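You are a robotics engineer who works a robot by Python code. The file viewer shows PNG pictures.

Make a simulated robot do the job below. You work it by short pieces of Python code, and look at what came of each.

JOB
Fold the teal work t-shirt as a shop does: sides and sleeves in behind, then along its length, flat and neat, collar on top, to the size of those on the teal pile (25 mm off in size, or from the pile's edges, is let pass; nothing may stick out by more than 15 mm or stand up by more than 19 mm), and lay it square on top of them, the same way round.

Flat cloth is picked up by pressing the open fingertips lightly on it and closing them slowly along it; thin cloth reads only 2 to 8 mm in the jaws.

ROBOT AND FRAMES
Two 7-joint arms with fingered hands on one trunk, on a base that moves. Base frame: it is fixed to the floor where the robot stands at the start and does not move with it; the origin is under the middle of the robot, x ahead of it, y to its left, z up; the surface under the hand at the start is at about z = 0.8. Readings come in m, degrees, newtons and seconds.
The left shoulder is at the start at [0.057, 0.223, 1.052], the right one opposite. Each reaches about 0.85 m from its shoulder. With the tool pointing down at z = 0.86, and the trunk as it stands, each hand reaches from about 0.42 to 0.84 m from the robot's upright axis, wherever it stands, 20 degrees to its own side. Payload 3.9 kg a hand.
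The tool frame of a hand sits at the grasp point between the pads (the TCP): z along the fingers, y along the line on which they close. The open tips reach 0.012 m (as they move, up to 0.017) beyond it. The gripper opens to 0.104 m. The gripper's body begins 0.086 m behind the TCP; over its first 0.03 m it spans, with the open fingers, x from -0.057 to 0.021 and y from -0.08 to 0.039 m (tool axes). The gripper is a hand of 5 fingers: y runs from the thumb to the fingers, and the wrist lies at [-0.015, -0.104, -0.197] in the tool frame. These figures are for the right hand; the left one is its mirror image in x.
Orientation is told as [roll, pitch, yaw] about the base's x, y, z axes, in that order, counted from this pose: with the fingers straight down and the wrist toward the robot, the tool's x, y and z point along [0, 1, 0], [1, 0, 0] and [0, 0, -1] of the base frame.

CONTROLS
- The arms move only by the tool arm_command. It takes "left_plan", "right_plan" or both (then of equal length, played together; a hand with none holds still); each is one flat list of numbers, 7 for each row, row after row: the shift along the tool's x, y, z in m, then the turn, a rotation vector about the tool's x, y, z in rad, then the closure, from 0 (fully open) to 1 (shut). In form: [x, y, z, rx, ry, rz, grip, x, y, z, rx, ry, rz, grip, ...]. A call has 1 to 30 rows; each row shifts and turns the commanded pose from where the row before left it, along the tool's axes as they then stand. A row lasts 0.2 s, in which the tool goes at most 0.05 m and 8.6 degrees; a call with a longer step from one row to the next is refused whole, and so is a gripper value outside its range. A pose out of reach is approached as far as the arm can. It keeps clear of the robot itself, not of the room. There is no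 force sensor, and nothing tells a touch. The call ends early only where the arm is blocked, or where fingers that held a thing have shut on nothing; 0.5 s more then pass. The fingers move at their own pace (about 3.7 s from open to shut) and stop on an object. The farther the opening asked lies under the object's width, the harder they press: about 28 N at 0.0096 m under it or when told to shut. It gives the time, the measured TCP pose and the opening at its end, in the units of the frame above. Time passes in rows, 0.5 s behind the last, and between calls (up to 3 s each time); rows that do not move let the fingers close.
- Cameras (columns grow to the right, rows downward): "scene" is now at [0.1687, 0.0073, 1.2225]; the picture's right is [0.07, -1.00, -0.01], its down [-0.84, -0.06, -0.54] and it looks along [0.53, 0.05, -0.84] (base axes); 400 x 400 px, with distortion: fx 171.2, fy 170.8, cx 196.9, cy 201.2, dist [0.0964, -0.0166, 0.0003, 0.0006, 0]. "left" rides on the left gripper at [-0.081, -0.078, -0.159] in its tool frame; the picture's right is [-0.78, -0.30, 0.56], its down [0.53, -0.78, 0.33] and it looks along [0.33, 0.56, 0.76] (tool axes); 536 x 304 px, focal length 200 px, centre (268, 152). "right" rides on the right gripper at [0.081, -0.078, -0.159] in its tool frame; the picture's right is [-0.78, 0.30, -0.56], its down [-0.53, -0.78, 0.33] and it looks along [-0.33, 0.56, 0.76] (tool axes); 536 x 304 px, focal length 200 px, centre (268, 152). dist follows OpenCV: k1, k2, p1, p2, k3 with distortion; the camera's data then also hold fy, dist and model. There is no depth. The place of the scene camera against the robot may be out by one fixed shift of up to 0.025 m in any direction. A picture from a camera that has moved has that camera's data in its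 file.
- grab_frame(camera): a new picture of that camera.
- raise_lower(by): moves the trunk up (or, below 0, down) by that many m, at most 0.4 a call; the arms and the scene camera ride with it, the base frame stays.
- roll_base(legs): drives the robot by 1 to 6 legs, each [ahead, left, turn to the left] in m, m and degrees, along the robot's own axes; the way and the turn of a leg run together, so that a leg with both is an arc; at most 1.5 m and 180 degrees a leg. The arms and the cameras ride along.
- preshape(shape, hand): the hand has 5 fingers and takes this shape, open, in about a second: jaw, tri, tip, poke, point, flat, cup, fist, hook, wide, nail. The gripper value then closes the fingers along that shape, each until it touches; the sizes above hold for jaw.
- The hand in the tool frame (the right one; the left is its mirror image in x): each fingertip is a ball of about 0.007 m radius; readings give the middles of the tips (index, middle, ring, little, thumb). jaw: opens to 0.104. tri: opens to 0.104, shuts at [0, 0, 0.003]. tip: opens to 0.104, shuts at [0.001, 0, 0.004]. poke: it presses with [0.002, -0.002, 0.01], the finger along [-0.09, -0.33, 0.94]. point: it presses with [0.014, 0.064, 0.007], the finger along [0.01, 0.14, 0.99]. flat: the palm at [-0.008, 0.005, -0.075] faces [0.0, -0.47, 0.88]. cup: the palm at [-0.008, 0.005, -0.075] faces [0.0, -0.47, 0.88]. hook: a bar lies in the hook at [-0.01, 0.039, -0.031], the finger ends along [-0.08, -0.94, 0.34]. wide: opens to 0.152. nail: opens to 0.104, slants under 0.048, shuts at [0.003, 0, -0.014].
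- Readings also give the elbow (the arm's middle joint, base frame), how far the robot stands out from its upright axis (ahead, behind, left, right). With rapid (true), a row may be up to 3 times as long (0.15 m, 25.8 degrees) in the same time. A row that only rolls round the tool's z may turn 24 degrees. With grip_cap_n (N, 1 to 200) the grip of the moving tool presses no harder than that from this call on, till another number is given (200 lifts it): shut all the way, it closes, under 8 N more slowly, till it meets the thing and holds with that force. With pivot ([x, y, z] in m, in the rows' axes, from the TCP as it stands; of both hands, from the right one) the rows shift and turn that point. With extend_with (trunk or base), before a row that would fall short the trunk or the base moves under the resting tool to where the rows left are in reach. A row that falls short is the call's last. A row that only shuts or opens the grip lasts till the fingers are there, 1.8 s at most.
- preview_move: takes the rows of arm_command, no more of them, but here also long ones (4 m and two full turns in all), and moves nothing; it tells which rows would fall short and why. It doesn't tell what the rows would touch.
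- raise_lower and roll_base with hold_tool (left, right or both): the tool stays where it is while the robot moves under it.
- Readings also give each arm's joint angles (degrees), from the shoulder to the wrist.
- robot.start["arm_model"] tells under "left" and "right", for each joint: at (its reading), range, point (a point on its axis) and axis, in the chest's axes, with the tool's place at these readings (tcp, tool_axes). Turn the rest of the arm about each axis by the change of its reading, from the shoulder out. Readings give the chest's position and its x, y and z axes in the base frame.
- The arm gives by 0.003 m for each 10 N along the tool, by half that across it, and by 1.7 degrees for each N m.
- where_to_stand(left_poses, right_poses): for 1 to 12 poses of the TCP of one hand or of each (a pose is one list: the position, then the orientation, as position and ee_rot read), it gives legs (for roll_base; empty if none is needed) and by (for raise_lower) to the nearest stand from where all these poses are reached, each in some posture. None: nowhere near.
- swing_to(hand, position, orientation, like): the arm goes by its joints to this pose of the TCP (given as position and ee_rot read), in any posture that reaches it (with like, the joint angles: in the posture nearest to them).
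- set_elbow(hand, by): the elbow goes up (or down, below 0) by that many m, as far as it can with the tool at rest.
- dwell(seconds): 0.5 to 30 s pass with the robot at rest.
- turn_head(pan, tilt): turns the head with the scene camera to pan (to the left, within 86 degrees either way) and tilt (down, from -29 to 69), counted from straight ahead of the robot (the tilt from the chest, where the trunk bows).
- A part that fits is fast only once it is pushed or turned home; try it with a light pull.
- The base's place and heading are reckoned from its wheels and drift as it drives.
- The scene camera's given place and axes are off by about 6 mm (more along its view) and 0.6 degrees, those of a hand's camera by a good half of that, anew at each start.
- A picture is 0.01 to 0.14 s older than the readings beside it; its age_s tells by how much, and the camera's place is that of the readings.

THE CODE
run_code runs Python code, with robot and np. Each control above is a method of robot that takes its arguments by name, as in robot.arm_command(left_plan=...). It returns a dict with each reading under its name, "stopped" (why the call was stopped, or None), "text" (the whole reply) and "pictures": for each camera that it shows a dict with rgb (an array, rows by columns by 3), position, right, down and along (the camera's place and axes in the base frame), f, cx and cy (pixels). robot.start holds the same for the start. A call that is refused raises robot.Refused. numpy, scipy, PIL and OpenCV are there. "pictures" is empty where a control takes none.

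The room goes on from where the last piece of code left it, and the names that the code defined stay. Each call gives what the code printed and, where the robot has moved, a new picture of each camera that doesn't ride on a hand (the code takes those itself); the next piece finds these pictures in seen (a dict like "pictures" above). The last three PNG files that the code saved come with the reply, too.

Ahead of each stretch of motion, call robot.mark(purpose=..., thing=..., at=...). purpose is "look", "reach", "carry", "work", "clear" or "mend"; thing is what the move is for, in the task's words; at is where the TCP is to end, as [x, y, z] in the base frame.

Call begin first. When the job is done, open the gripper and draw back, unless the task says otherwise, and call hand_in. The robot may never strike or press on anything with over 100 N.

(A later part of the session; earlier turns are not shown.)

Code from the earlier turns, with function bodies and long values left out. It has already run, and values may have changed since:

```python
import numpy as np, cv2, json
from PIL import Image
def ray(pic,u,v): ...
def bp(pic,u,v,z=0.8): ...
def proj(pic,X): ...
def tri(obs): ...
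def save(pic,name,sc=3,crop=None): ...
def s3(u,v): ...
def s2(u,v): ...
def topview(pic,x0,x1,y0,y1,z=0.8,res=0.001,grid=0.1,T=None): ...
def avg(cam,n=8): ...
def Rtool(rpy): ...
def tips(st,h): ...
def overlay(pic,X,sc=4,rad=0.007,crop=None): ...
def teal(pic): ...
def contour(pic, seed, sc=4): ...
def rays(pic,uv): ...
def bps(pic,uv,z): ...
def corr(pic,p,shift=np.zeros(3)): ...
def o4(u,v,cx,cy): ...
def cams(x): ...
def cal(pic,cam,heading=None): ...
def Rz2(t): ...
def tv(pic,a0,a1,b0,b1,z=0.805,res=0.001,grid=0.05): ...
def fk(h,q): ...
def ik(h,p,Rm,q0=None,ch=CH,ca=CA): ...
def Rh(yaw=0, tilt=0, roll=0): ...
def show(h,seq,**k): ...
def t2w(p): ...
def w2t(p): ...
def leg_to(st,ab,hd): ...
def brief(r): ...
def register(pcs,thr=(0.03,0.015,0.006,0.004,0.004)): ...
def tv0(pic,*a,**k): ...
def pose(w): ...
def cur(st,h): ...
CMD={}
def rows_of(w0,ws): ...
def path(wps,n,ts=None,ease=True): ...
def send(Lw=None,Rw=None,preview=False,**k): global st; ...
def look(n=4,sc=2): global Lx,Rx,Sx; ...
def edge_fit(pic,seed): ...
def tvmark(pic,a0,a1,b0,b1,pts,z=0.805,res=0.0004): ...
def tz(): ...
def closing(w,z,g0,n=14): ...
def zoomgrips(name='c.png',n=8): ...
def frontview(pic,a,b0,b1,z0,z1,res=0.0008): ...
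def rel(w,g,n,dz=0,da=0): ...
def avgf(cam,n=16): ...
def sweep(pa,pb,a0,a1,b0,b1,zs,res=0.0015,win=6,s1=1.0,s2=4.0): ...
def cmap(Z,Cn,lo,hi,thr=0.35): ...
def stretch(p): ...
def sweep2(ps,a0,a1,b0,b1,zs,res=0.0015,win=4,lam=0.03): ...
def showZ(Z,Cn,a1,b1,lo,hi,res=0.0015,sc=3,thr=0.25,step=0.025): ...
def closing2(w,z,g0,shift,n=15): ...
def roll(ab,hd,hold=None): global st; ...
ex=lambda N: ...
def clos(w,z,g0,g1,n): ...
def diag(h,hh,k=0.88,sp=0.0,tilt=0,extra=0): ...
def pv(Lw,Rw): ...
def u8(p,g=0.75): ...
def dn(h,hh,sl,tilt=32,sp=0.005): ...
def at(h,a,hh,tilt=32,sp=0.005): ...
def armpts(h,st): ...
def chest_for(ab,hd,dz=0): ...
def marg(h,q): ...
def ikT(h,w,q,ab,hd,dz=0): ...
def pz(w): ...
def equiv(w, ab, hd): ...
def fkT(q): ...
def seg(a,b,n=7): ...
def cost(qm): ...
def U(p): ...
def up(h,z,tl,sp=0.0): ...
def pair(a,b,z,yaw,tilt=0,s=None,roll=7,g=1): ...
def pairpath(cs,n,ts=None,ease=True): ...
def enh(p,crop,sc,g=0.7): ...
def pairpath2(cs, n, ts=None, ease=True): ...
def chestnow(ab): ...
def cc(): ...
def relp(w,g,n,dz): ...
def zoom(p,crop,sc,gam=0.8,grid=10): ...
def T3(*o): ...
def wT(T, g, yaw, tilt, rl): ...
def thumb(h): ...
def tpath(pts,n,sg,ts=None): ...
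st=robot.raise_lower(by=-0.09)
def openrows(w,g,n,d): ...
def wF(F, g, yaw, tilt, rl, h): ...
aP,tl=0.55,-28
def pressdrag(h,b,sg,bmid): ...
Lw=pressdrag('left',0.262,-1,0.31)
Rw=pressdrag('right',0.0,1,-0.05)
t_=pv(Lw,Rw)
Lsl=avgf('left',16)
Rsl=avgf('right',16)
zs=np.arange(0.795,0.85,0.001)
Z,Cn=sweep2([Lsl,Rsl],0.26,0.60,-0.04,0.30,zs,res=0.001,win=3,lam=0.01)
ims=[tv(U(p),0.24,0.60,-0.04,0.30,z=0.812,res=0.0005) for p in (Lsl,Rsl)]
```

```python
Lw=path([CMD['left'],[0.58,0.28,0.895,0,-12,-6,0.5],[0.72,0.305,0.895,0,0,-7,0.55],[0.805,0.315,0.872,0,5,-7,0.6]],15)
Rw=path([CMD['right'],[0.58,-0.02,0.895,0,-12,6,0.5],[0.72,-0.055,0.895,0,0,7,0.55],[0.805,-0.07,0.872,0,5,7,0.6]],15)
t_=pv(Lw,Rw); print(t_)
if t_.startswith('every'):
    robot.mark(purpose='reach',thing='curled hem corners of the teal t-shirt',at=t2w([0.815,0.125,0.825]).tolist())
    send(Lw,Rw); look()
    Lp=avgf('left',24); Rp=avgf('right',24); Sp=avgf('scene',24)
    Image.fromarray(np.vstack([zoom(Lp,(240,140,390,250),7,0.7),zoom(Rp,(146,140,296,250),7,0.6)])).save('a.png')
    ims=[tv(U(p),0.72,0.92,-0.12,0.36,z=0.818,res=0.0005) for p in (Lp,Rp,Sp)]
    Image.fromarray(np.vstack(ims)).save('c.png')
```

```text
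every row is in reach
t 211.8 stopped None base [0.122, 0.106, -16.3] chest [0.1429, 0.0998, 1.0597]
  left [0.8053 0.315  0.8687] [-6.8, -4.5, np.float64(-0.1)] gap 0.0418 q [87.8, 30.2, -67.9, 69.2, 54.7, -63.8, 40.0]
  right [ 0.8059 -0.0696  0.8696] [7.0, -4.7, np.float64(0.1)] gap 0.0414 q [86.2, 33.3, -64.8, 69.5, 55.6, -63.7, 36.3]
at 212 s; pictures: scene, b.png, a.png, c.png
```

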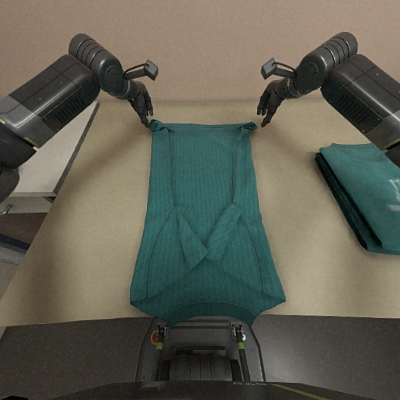

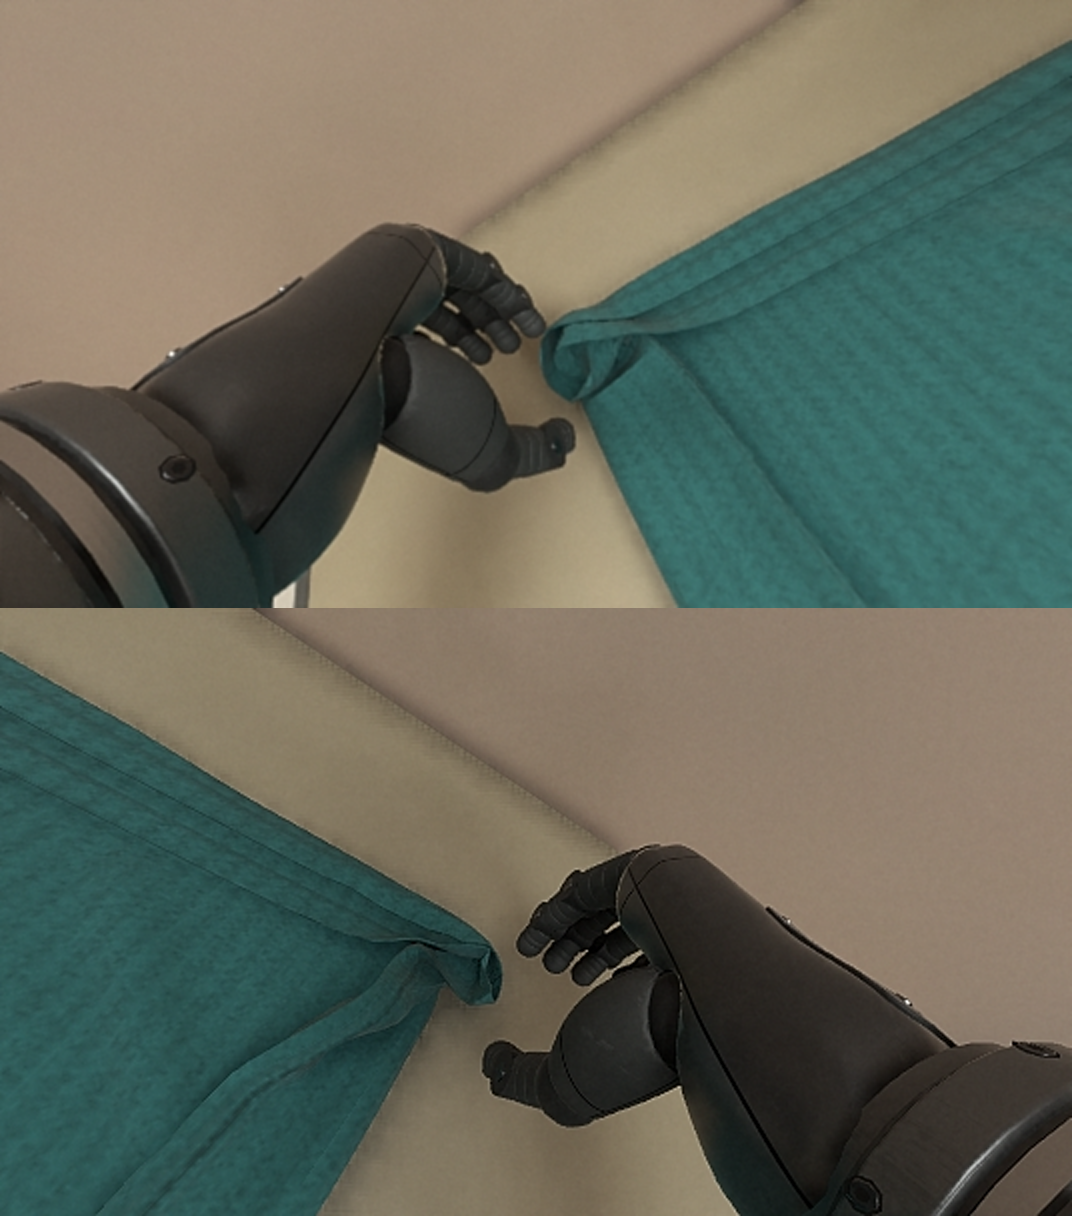

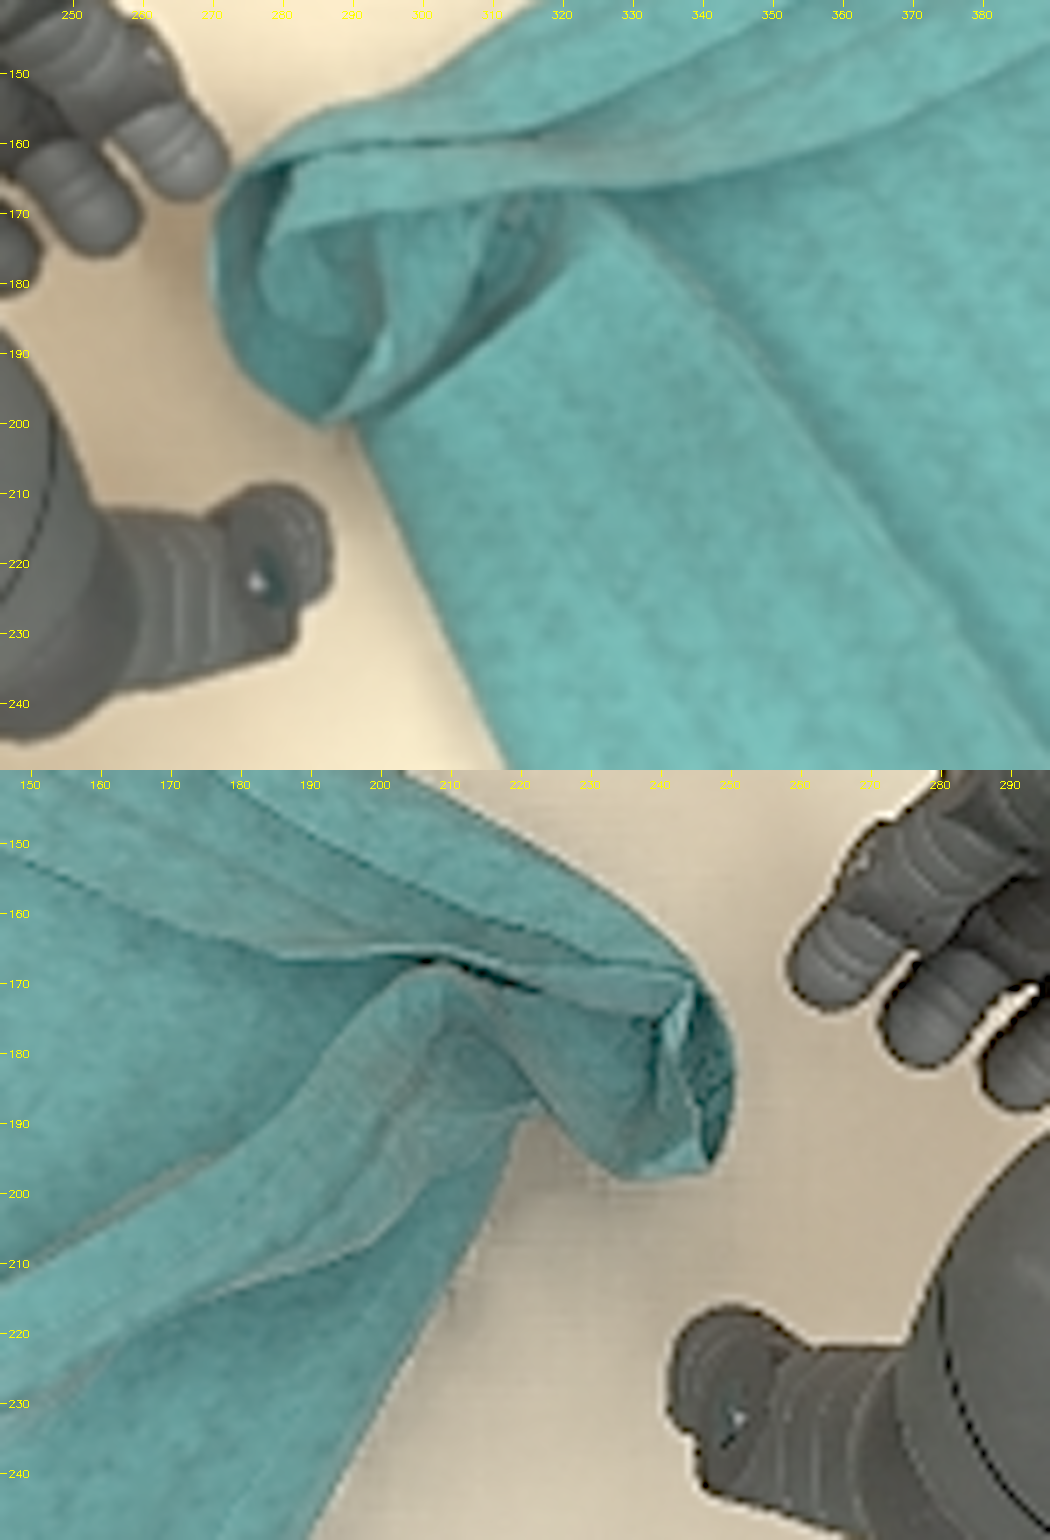

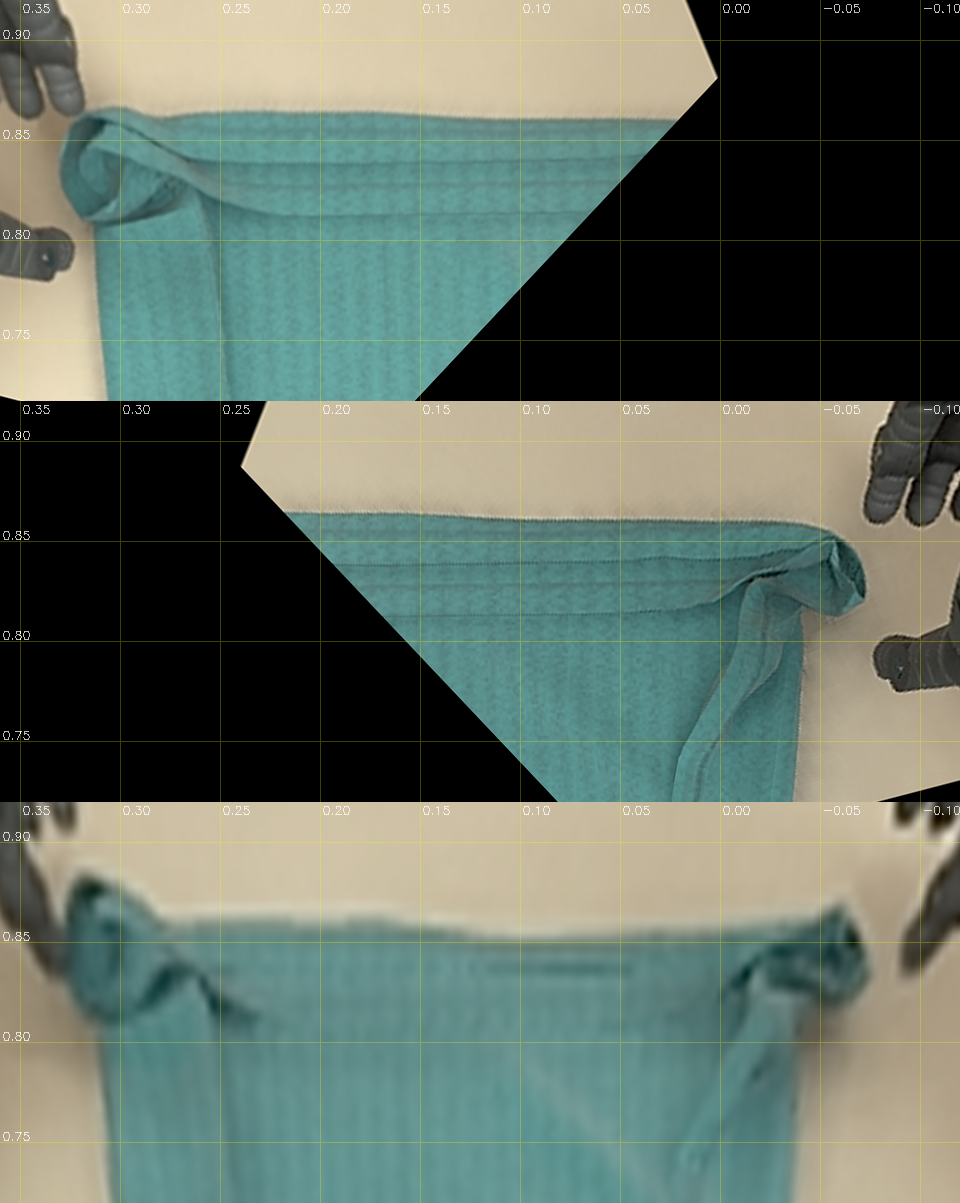

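```python
FL=[0.828,0.311,0.822]; FR=[0.824,-0.053,0.823]
wl=wF(FL,0.72,-30,20,-3,'left'); wr=wF(FR,0.72,30,20,3,'right')
Lw=path([CMD['left'],wl+[-0.012,0.004,0.03,3,-2,0,0],wl],10,ts=[0,0.55,1]); Rw=path([CMD['right'],wr+[-0.012,-0.004,0.03,-3,-2,0,0],wr],10,ts=[0,0.55,1])
t_=pv(Lw,Rw); print(t_)
if t_.startswith('every'):
    send(Lw,Rw); tz(); look()
    Lp=avgf('left',16); Rp=avgf('right',16)
    Image.fromarray(np.vstack([zoom(Lp,(220,130,370,240),7,0.7),zoom(Rp,(166,130,316,240),7,0.6)])).save('a.png')
```

```text
every row is in reach
t 214.0 stopped None base [0.122, 0.106, -16.3] chest [0.1407, 0.1004, 1.06]
  left [0.8072 0.3201 0.8197] [-3.0, -19.7, np.float64(-29.7)] gap 0.0292 q [76.8, 36.5, -64.2, 67.9, 77.4, -37.5, -6.9]
  right [ 0.8038 -0.0617  0.8194] [3.0, -19.6, np.float64(29.7)] gap 0.0296 q [75.0, 38.5, -61.2, 68.9, 78.0, -38.7, -9.0]
left [[0.8232, 0.3034, 0.8232], [0.8314, 0.318, 0.8223], [0.8389, 0.3328, 0.8256], [0.8438, 0.3473, 0.8386], [0.7897, 0.3298, 0.8098]]
right [[0.8193, -0.0453, 0.823], [0.8282, -0.0603, 0.823], [0.8372, -0.0741, 0.8246], [0.8416, -0.0896, 0.8378], [0.7869, -0.0717, 0.8088]]
at 214 s; pictures: scene, b.png, a.png
```

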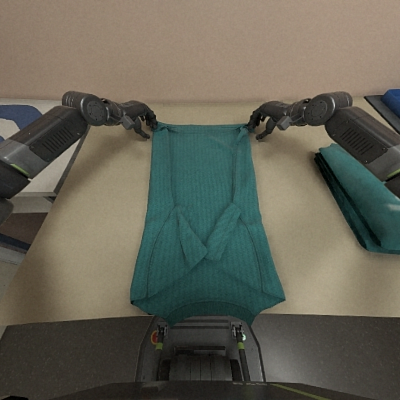

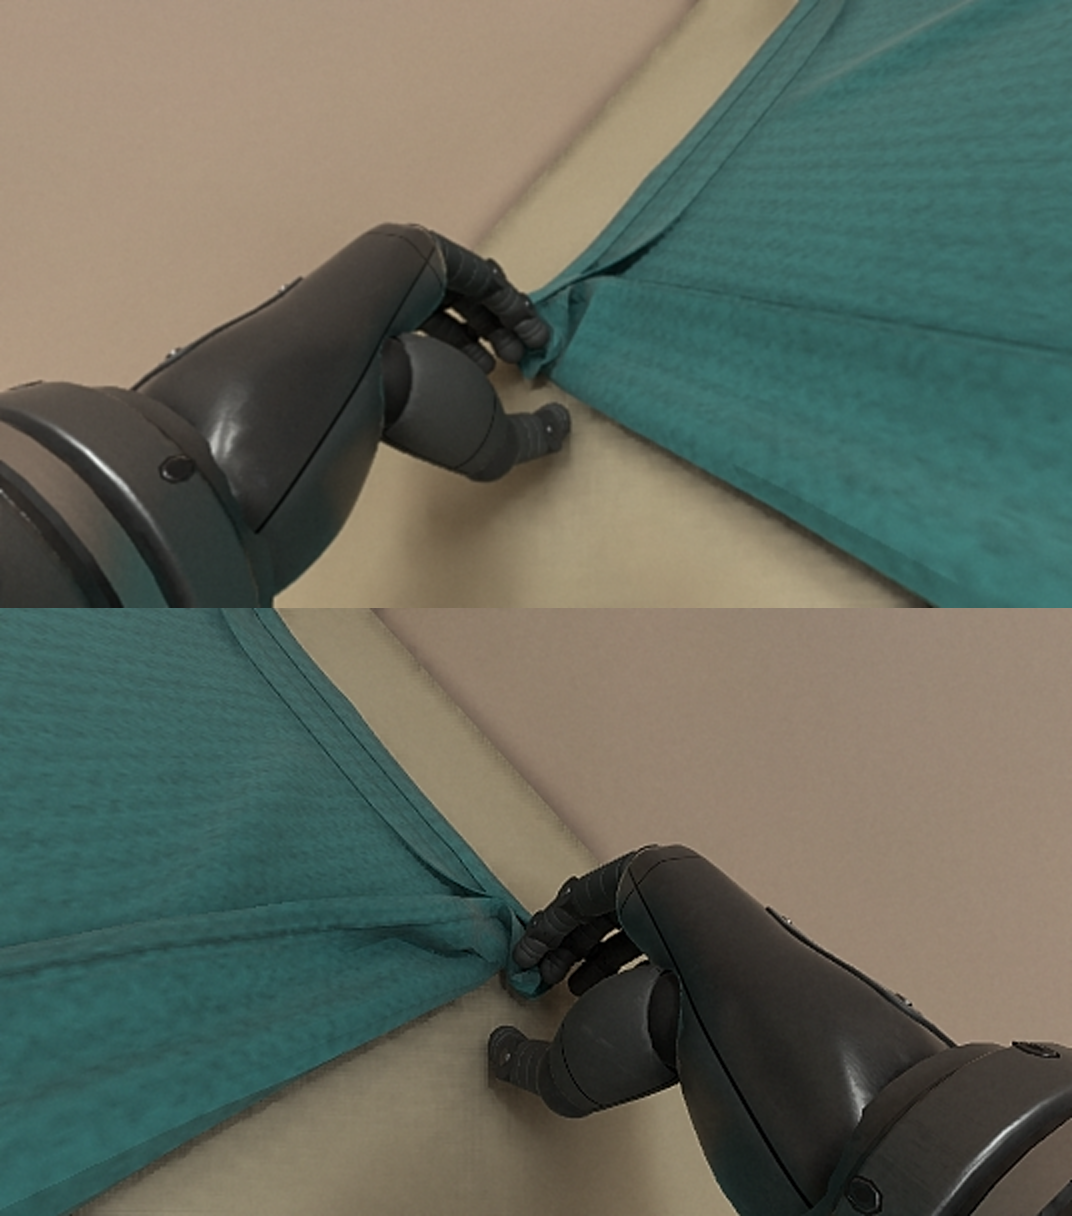

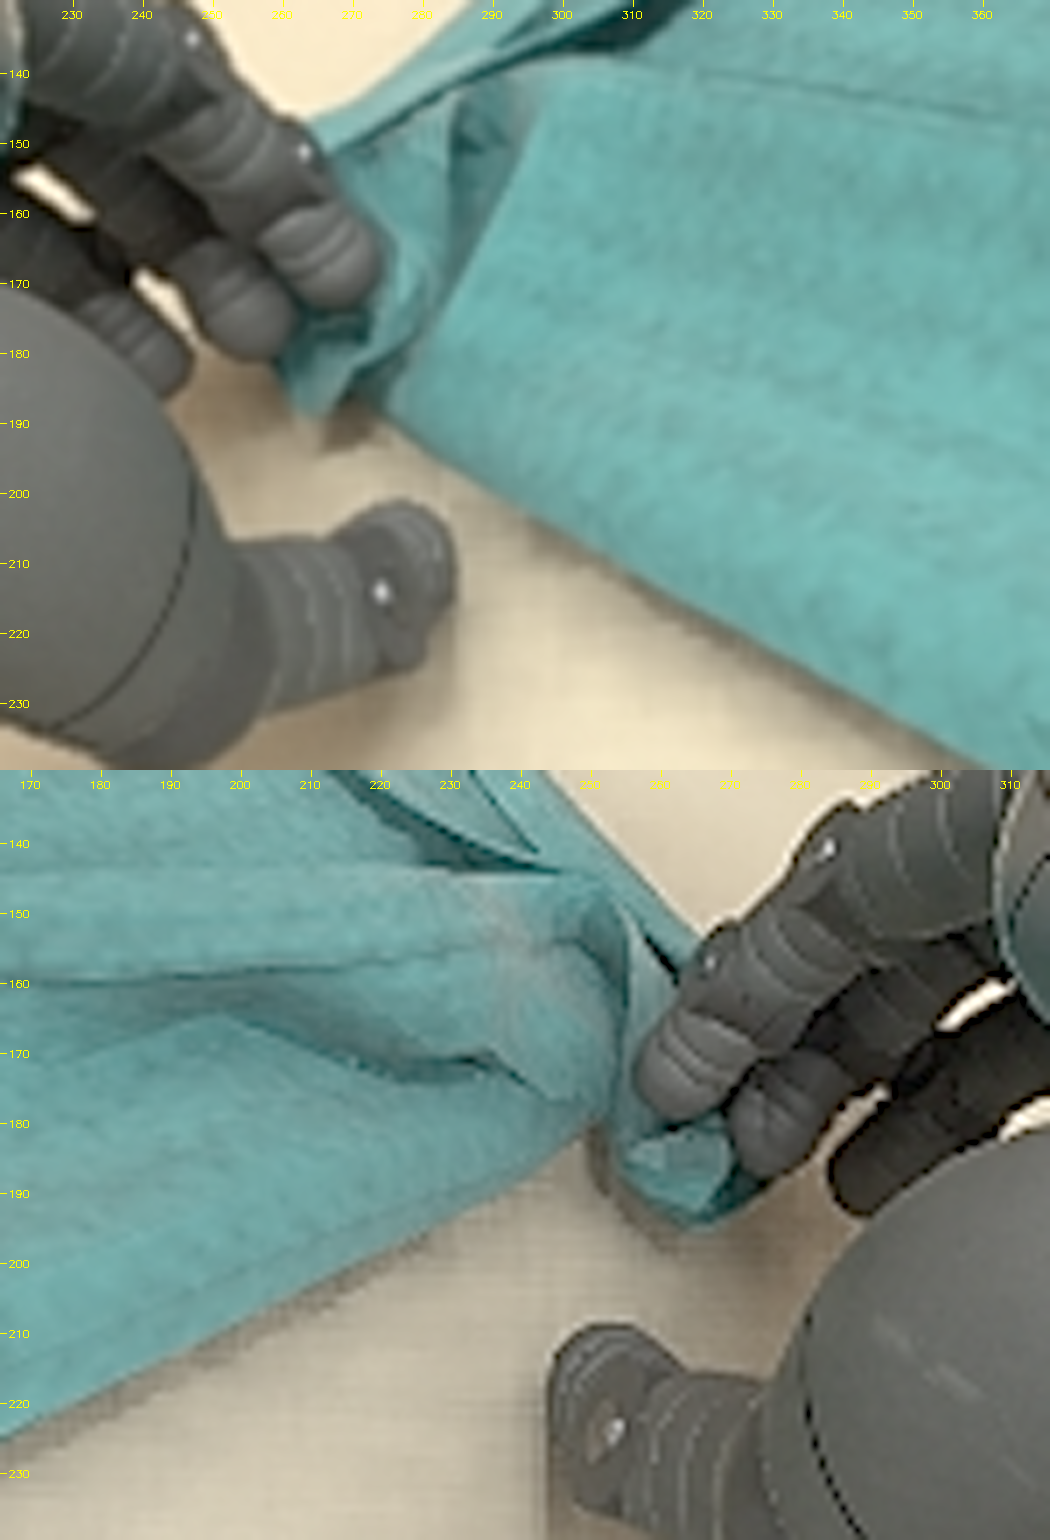

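```python
def fpath(pts,n,h,ts=None,ease=True):
    P_=path(pts,n,ts,ease); return np.array([wF(p[:3],p[3],p[4],p[5],p[6],h) for p in P_])
Lw=fpath([[*FL,0.72,-30,20,-3],[0.823,0.316,0.8175,1,-30,32,-3]],8,'left',ts=[0,1],ease=False)
Rw=fpath([[*FR,0.72,30,20,3],[0.820,-0.058,0.8175,1,30,32,3]],8,'right',ts=[0,1],ease=False)
Lw=np.vstack([Lw,[Lw[-1]]*3]); Rw=np.vstack([Rw,[Rw[-1]]*3])
Lw=np.vstack([Lw,path([Lw[-1],[0.825,0.335,0.86,-30,20,-3,1]],6)]); Rw=np.vstack([Rw,path([Rw[-1],[0.825,-0.075,0.86,30,20,3,1]],6)])
robot.mark(purpose='mend',thing='hem corners of the teal t-shirt: unroll them',at=t2w([0.825,0.13,0.86]).tolist())
send(Lw,Rw); tz(); look()
Lp=avgf('left',16); Rp=avgf('right',16)
Image.fromarray(np.vstack([zoom(Lp,(220,130,370,240),7,0.7),zoom(Rp,(166,130,316,240),7,0.6)])).save('a.png')
```

```text
t 217.4 stopped stopped in row 15 (right hand): the held thing left the tool; the commanded pose is now the measured one base [0.122, 0.106, -16.3] chest [0.1427, 0.0998, 1.0597]
  left [0.822  0.329  0.8425] [-3.1, -23.5, np.float64(-30.1)] gap 0.0002 q [77.1, 36.5, -61.1, 65.9, 81.4, -36.5, -12.8]
  right [ 0.8217 -0.0699  0.8425] [2.9, -24.0, np.float64(30.3)] gap 0.0 q [75.3, 37.9, -57.9, 66.0, 82.5, -37.3, -16.0]
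left [[0.8178, 0.322, 0.8416], [0.8306, 0.3359, 0.8419], [0.8388, 0.3503, 0.842], [0.8446, 0.3664, 0.8542], [0.8301, 0.3245, 0.8537]]
right [[0.8232, -0.0592, 0.8413], [0.8306, -0.0785, 0.8394], [0.8371, -0.0925, 0.8421], [0.8428, -0.1077, 0.8541], [0.8264, -0.0694, 0.8451]]
at 218 s; pictures: scene, b.png, a.png
```

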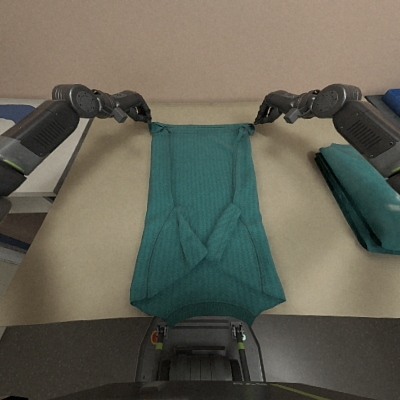

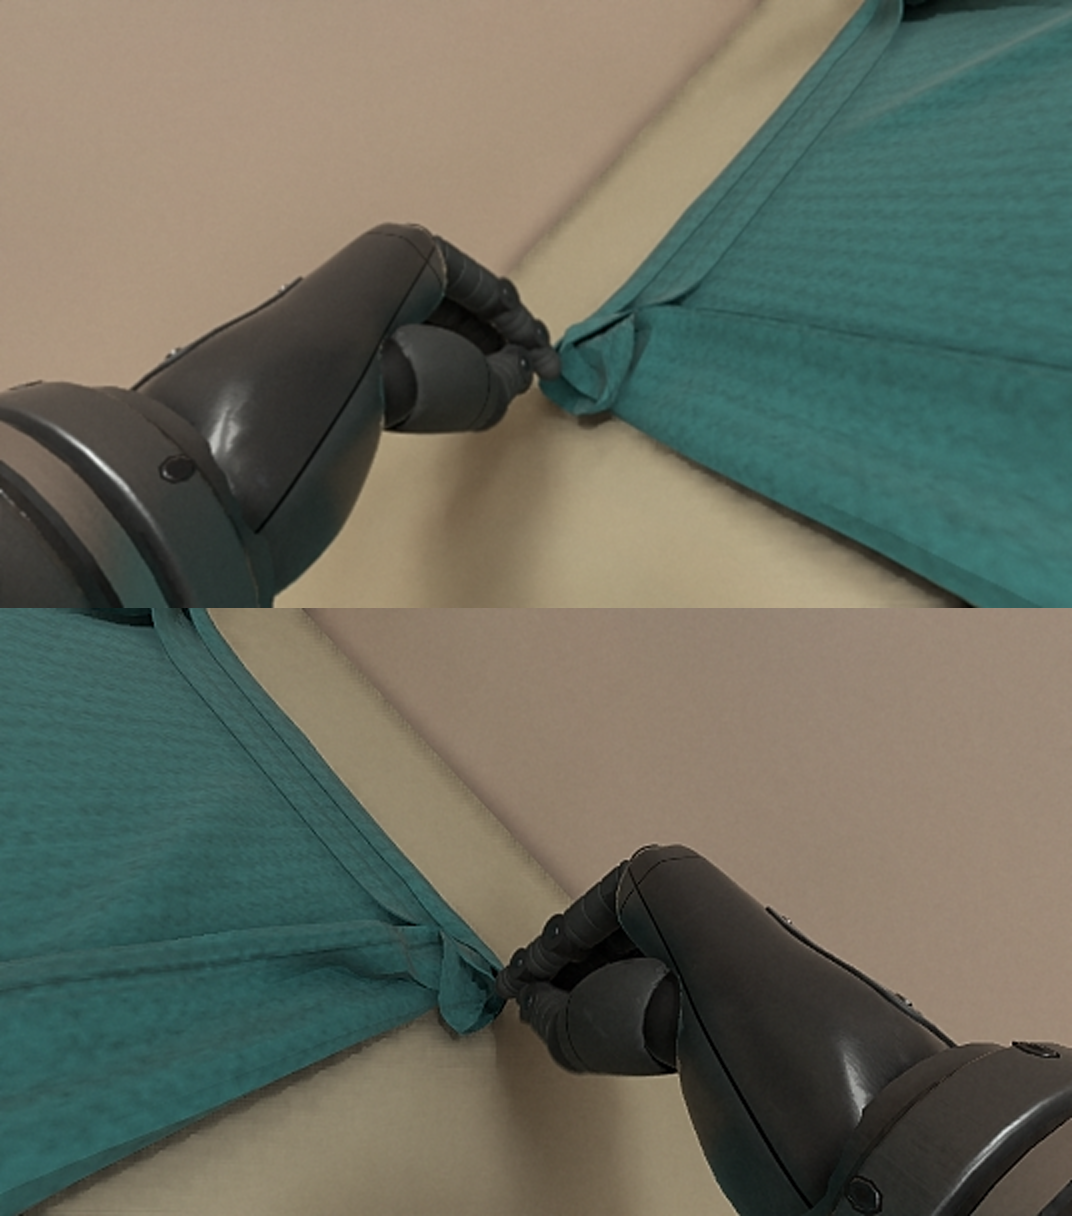

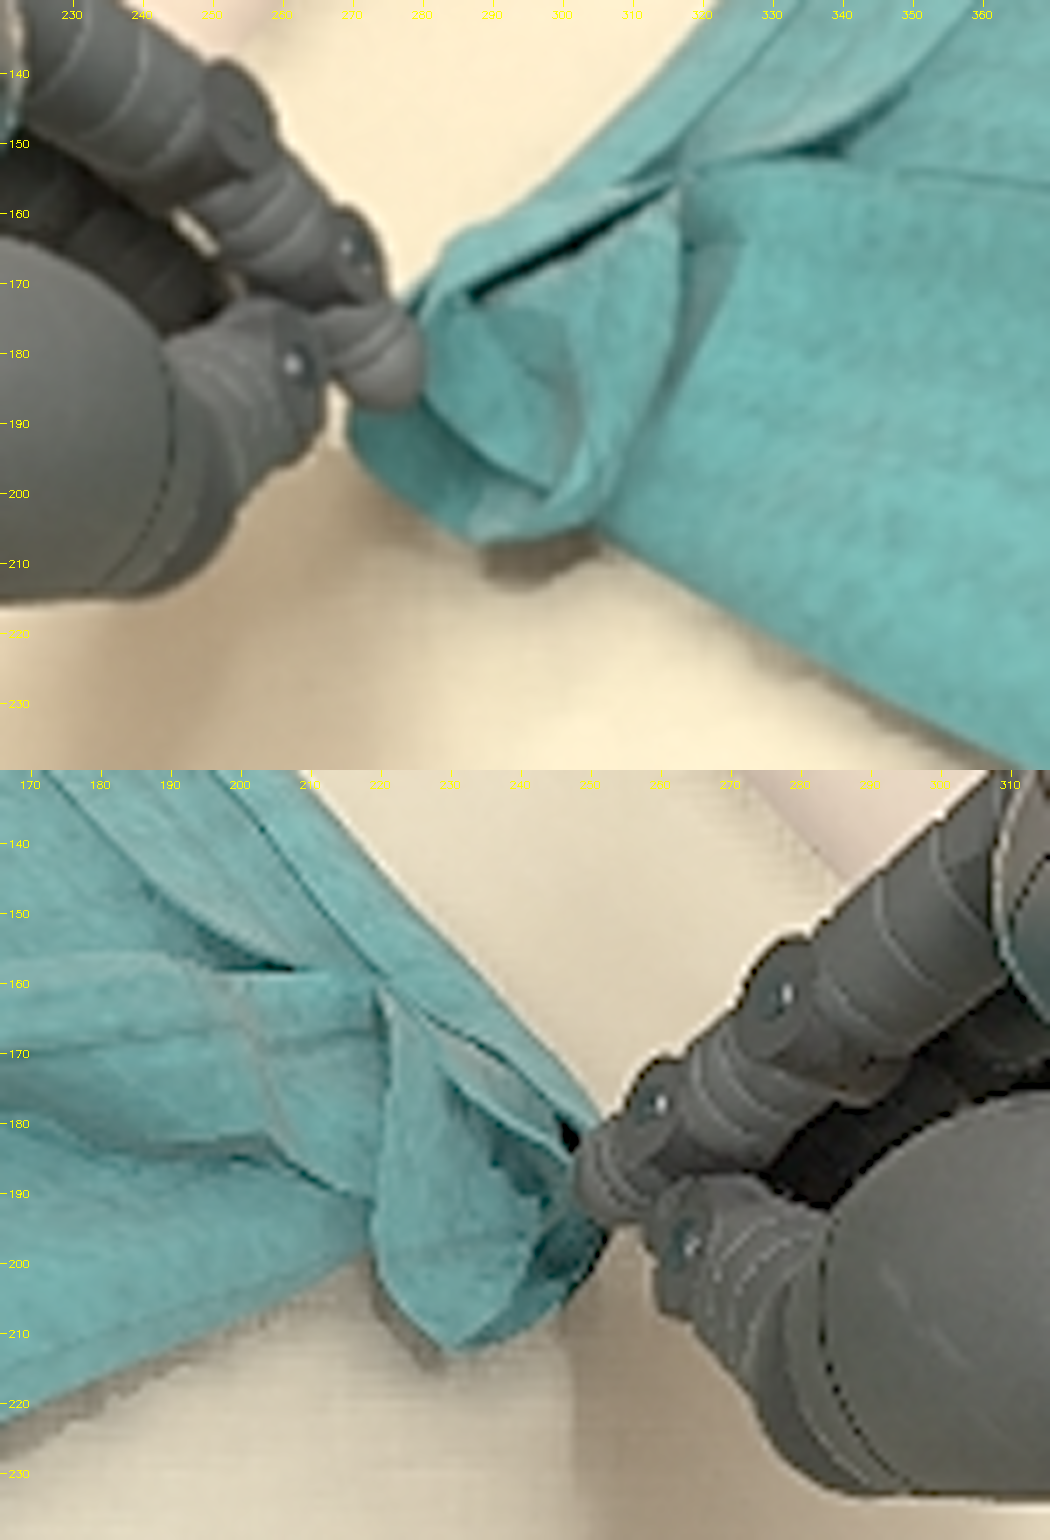

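```python
def resync():
    for h in('left','right'): CMD[h]=cur(st,h)
resync(); print(CMD)
_send0=send
def send(Lw=None,Rw=None,**k):
    r=_send0(Lw,Rw,**k)
    if r.get('stopped'): resync()
    return r
Sp=avgf('scene',24)
ims=[np.hstack([tv(U(p),0.77,0.89,0.24,0.36,z=z,res=0.0003,grid=0.02) for p in (Lp,Sp)]+[tv(U(p),0.77,0.89,-0.10,0.02,z=z,res=0.0003,grid=0.02) for p in (Rp,Sp)]) for z in (0.812,0.83)]
Image.fromarray(np.vstack(ims)).save('c.png')
```

```text
{'left': array([  0.82201213,   0.3290122 ,   0.8425    , -30.13596524,
        23.5       ,  -3.1       ,   1.        ]), 'right': array([ 0.82166741, -0.06994355,  0.8425    , 30.26403476, 24.        ,
        2.9       ,  1.        ])}
at 218 s; pictures: c.png
```

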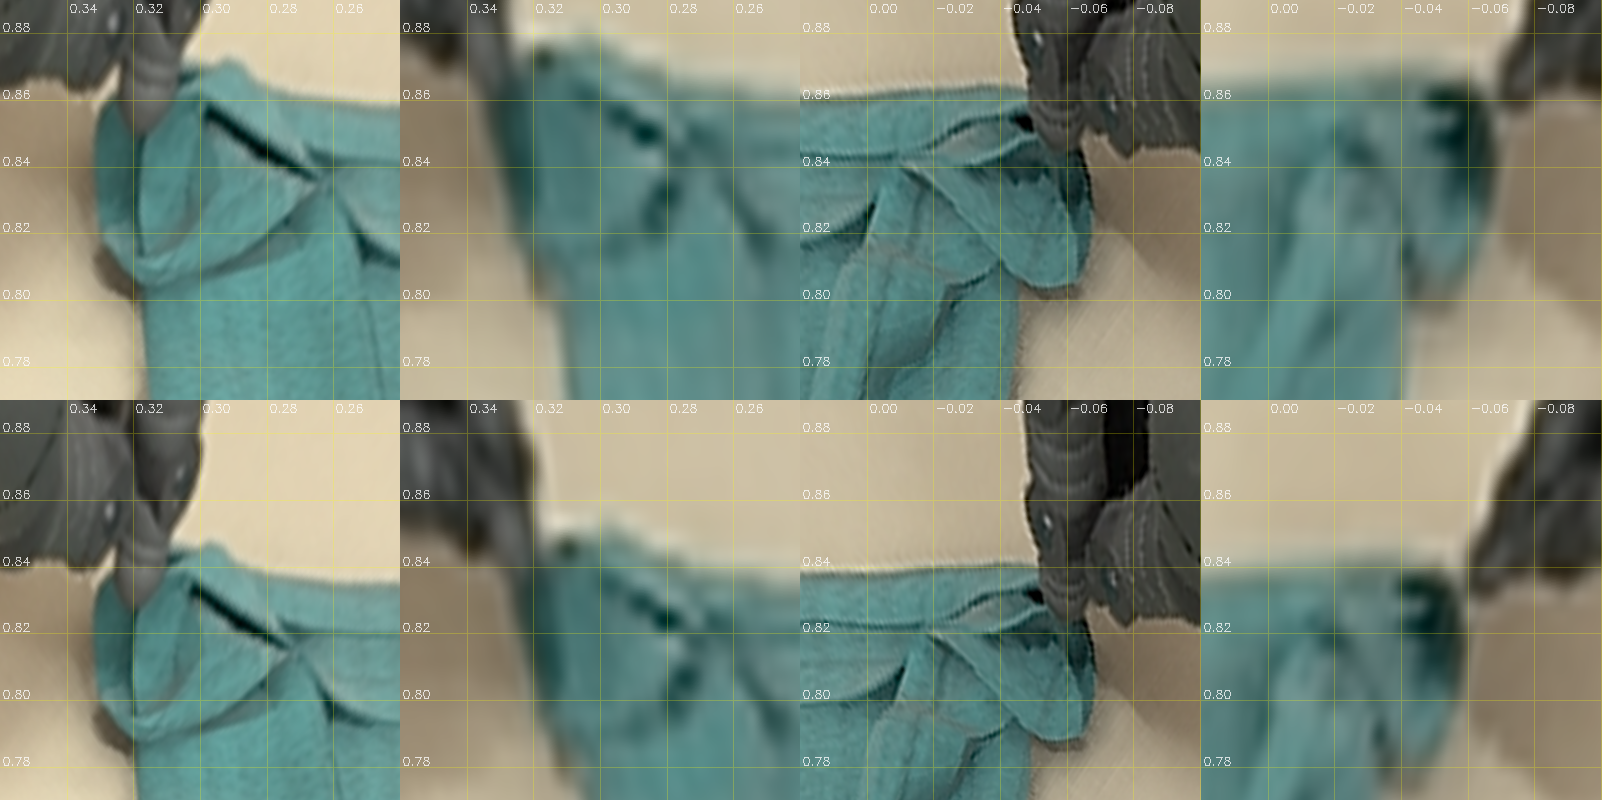

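```python
def graspfun(h,sg,T0,Cc):
    w1=wT(T0,0.25,sg*12,8,sg*3); up=w1+[0,0,0.045,0,0,0,0]
    A=path([CMD[h],up,w1],16,ts=[0,0.6,1]); A[:,6]=np.maximum(0.25,1-0.75*np.arange(1,17)/3)
    w2=np.r_[Cc,sg*12,10,sg*3,1.0]
    B=path([w1,w2],14,ts=[0,1],ease=False)
    return A,B
AL,BL=graspfun('left',-1,[0.787,0.331,0.8085],[0.831,0.317,0.821]); AR,BR=graspfun('right',1,[0.787,-0.061,0.8085],[0.830,-0.051,0.820])
robot.mark(purpose='mend',thing='curled hem corners of the teal t-shirt: grasp anew',at=t2w([0.83,0.13,0.82]).tolist())
send(AL,AR); tz()
Lp=avgf('left',12); Rp=avgf('right',12)
Image.fromarray(np.vstack([zoom(Lp,(210,120,370,260),6,0.7),zoom(Rp,(166,120,326,260),6,0.6)])).save('a.png')
```

```text
t 221.8 stopped None base [0.122, 0.106, -16.3] chest [0.143, 0.0997, 1.0597]
  left [0.8321 0.3216 0.8182] [-3.1, -8.2, np.float64(-11.9)] gap 0.079 q [83.8, 27.9, -68.3, 59.4, 59.5, -50.6, 20.4]
  right [ 0.8324 -0.0516  0.8178] [2.9, -8.1, np.float64(12.0)] gap 0.0783 q [82.7, 28.5, -66.0, 59.7, 58.3, -51.6, 19.5]
left [[0.8762, 0.3058, 0.8199], [0.8792, 0.3232, 0.8197], [0.883, 0.3395, 0.8225], [0.8842, 0.3563, 0.8356], [0.7871, 0.331, 0.808]]
right [[0.8759, -0.0368, 0.8206], [0.8799, -0.0519, 0.8195], [0.8849, -0.0694, 0.8228], [0.8851, -0.0852, 0.8366], [0.7873, -0.0617, 0.8085]]
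at 222 s; pictures: scene, a.png
```

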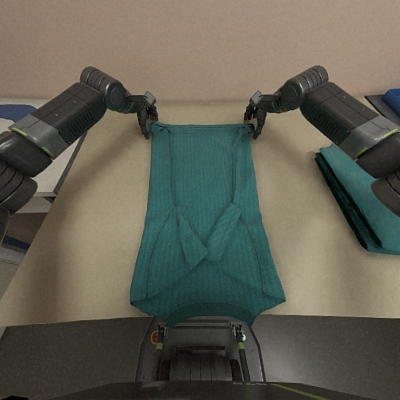

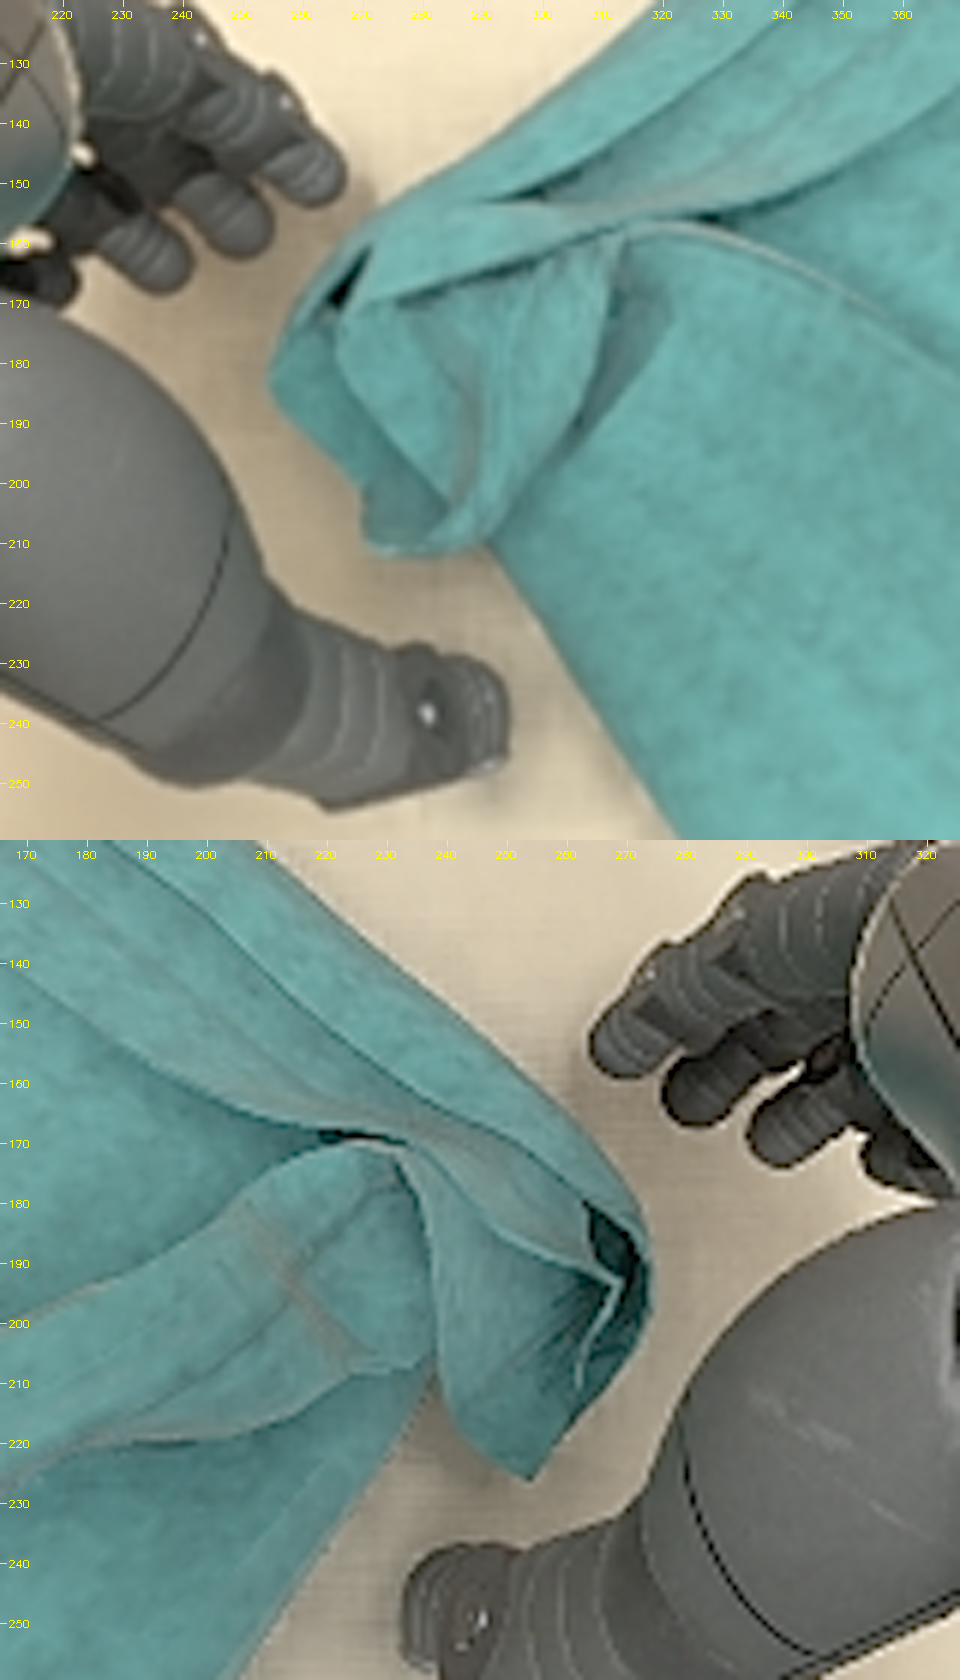

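```python
Lw=np.vstack([BL,[BL[-1]]*3]); Rw=np.vstack([BR,[BR[-1]]*3])
Lw=np.vstack([Lw,path([Lw[-1],[0.835,0.33,0.87,-8,5,-3,1]],7)]); Rw=np.vstack([Rw,path([Rw[-1],[0.835,-0.066,0.87,8,5,3,1]],7)])
robot.mark(purpose='mend',thing='hem corners of the teal t-shirt: unroll them',at=t2w([0.835,0.13,0.87]).tolist())
send(Lw,Rw); tz(); look()
Lp=avgf('left',16); Rp=avgf('right',16)
Image.fromarray(np.vstack([zoom(Lp,(220,130,390,250),6,0.7),zoom(Rp,(146,130,316,250),6,0.6)])).save('a.png')
```

```text
t 227.1 stopped None base [0.122, 0.106, -16.3] chest [0.1434, 0.0996, 1.0591]
  left [0.8353 0.3306 0.8698] [-2.9, -4.9, np.float64(-7.9)] gap 0.0053 q [90.5, 26.4, -68.7, 56.4, 61.6, -59.1, 22.1]
  right [ 0.8353 -0.0652  0.8695] [2.8, -4.9, np.float64(8.2)] gap 0.0 q [89.4, 27.6, -66.3, 56.9, 60.7, -59.9, 20.7]
left [[0.852, 0.327, 0.8664], [0.8387, 0.3415, 0.8689], [0.8444, 0.3579, 0.8677], [0.8473, 0.3723, 0.8799], [0.8399, 0.3291, 0.8732]]
right [[0.8372, -0.0588, 0.8658], [0.8417, -0.0726, 0.8633], [0.8395, -0.0929, 0.8675], [0.8424, -0.1083, 0.8791], [0.8238, -0.0665, 0.865]]
at 227 s; pictures: scene, b.png, a.png
```

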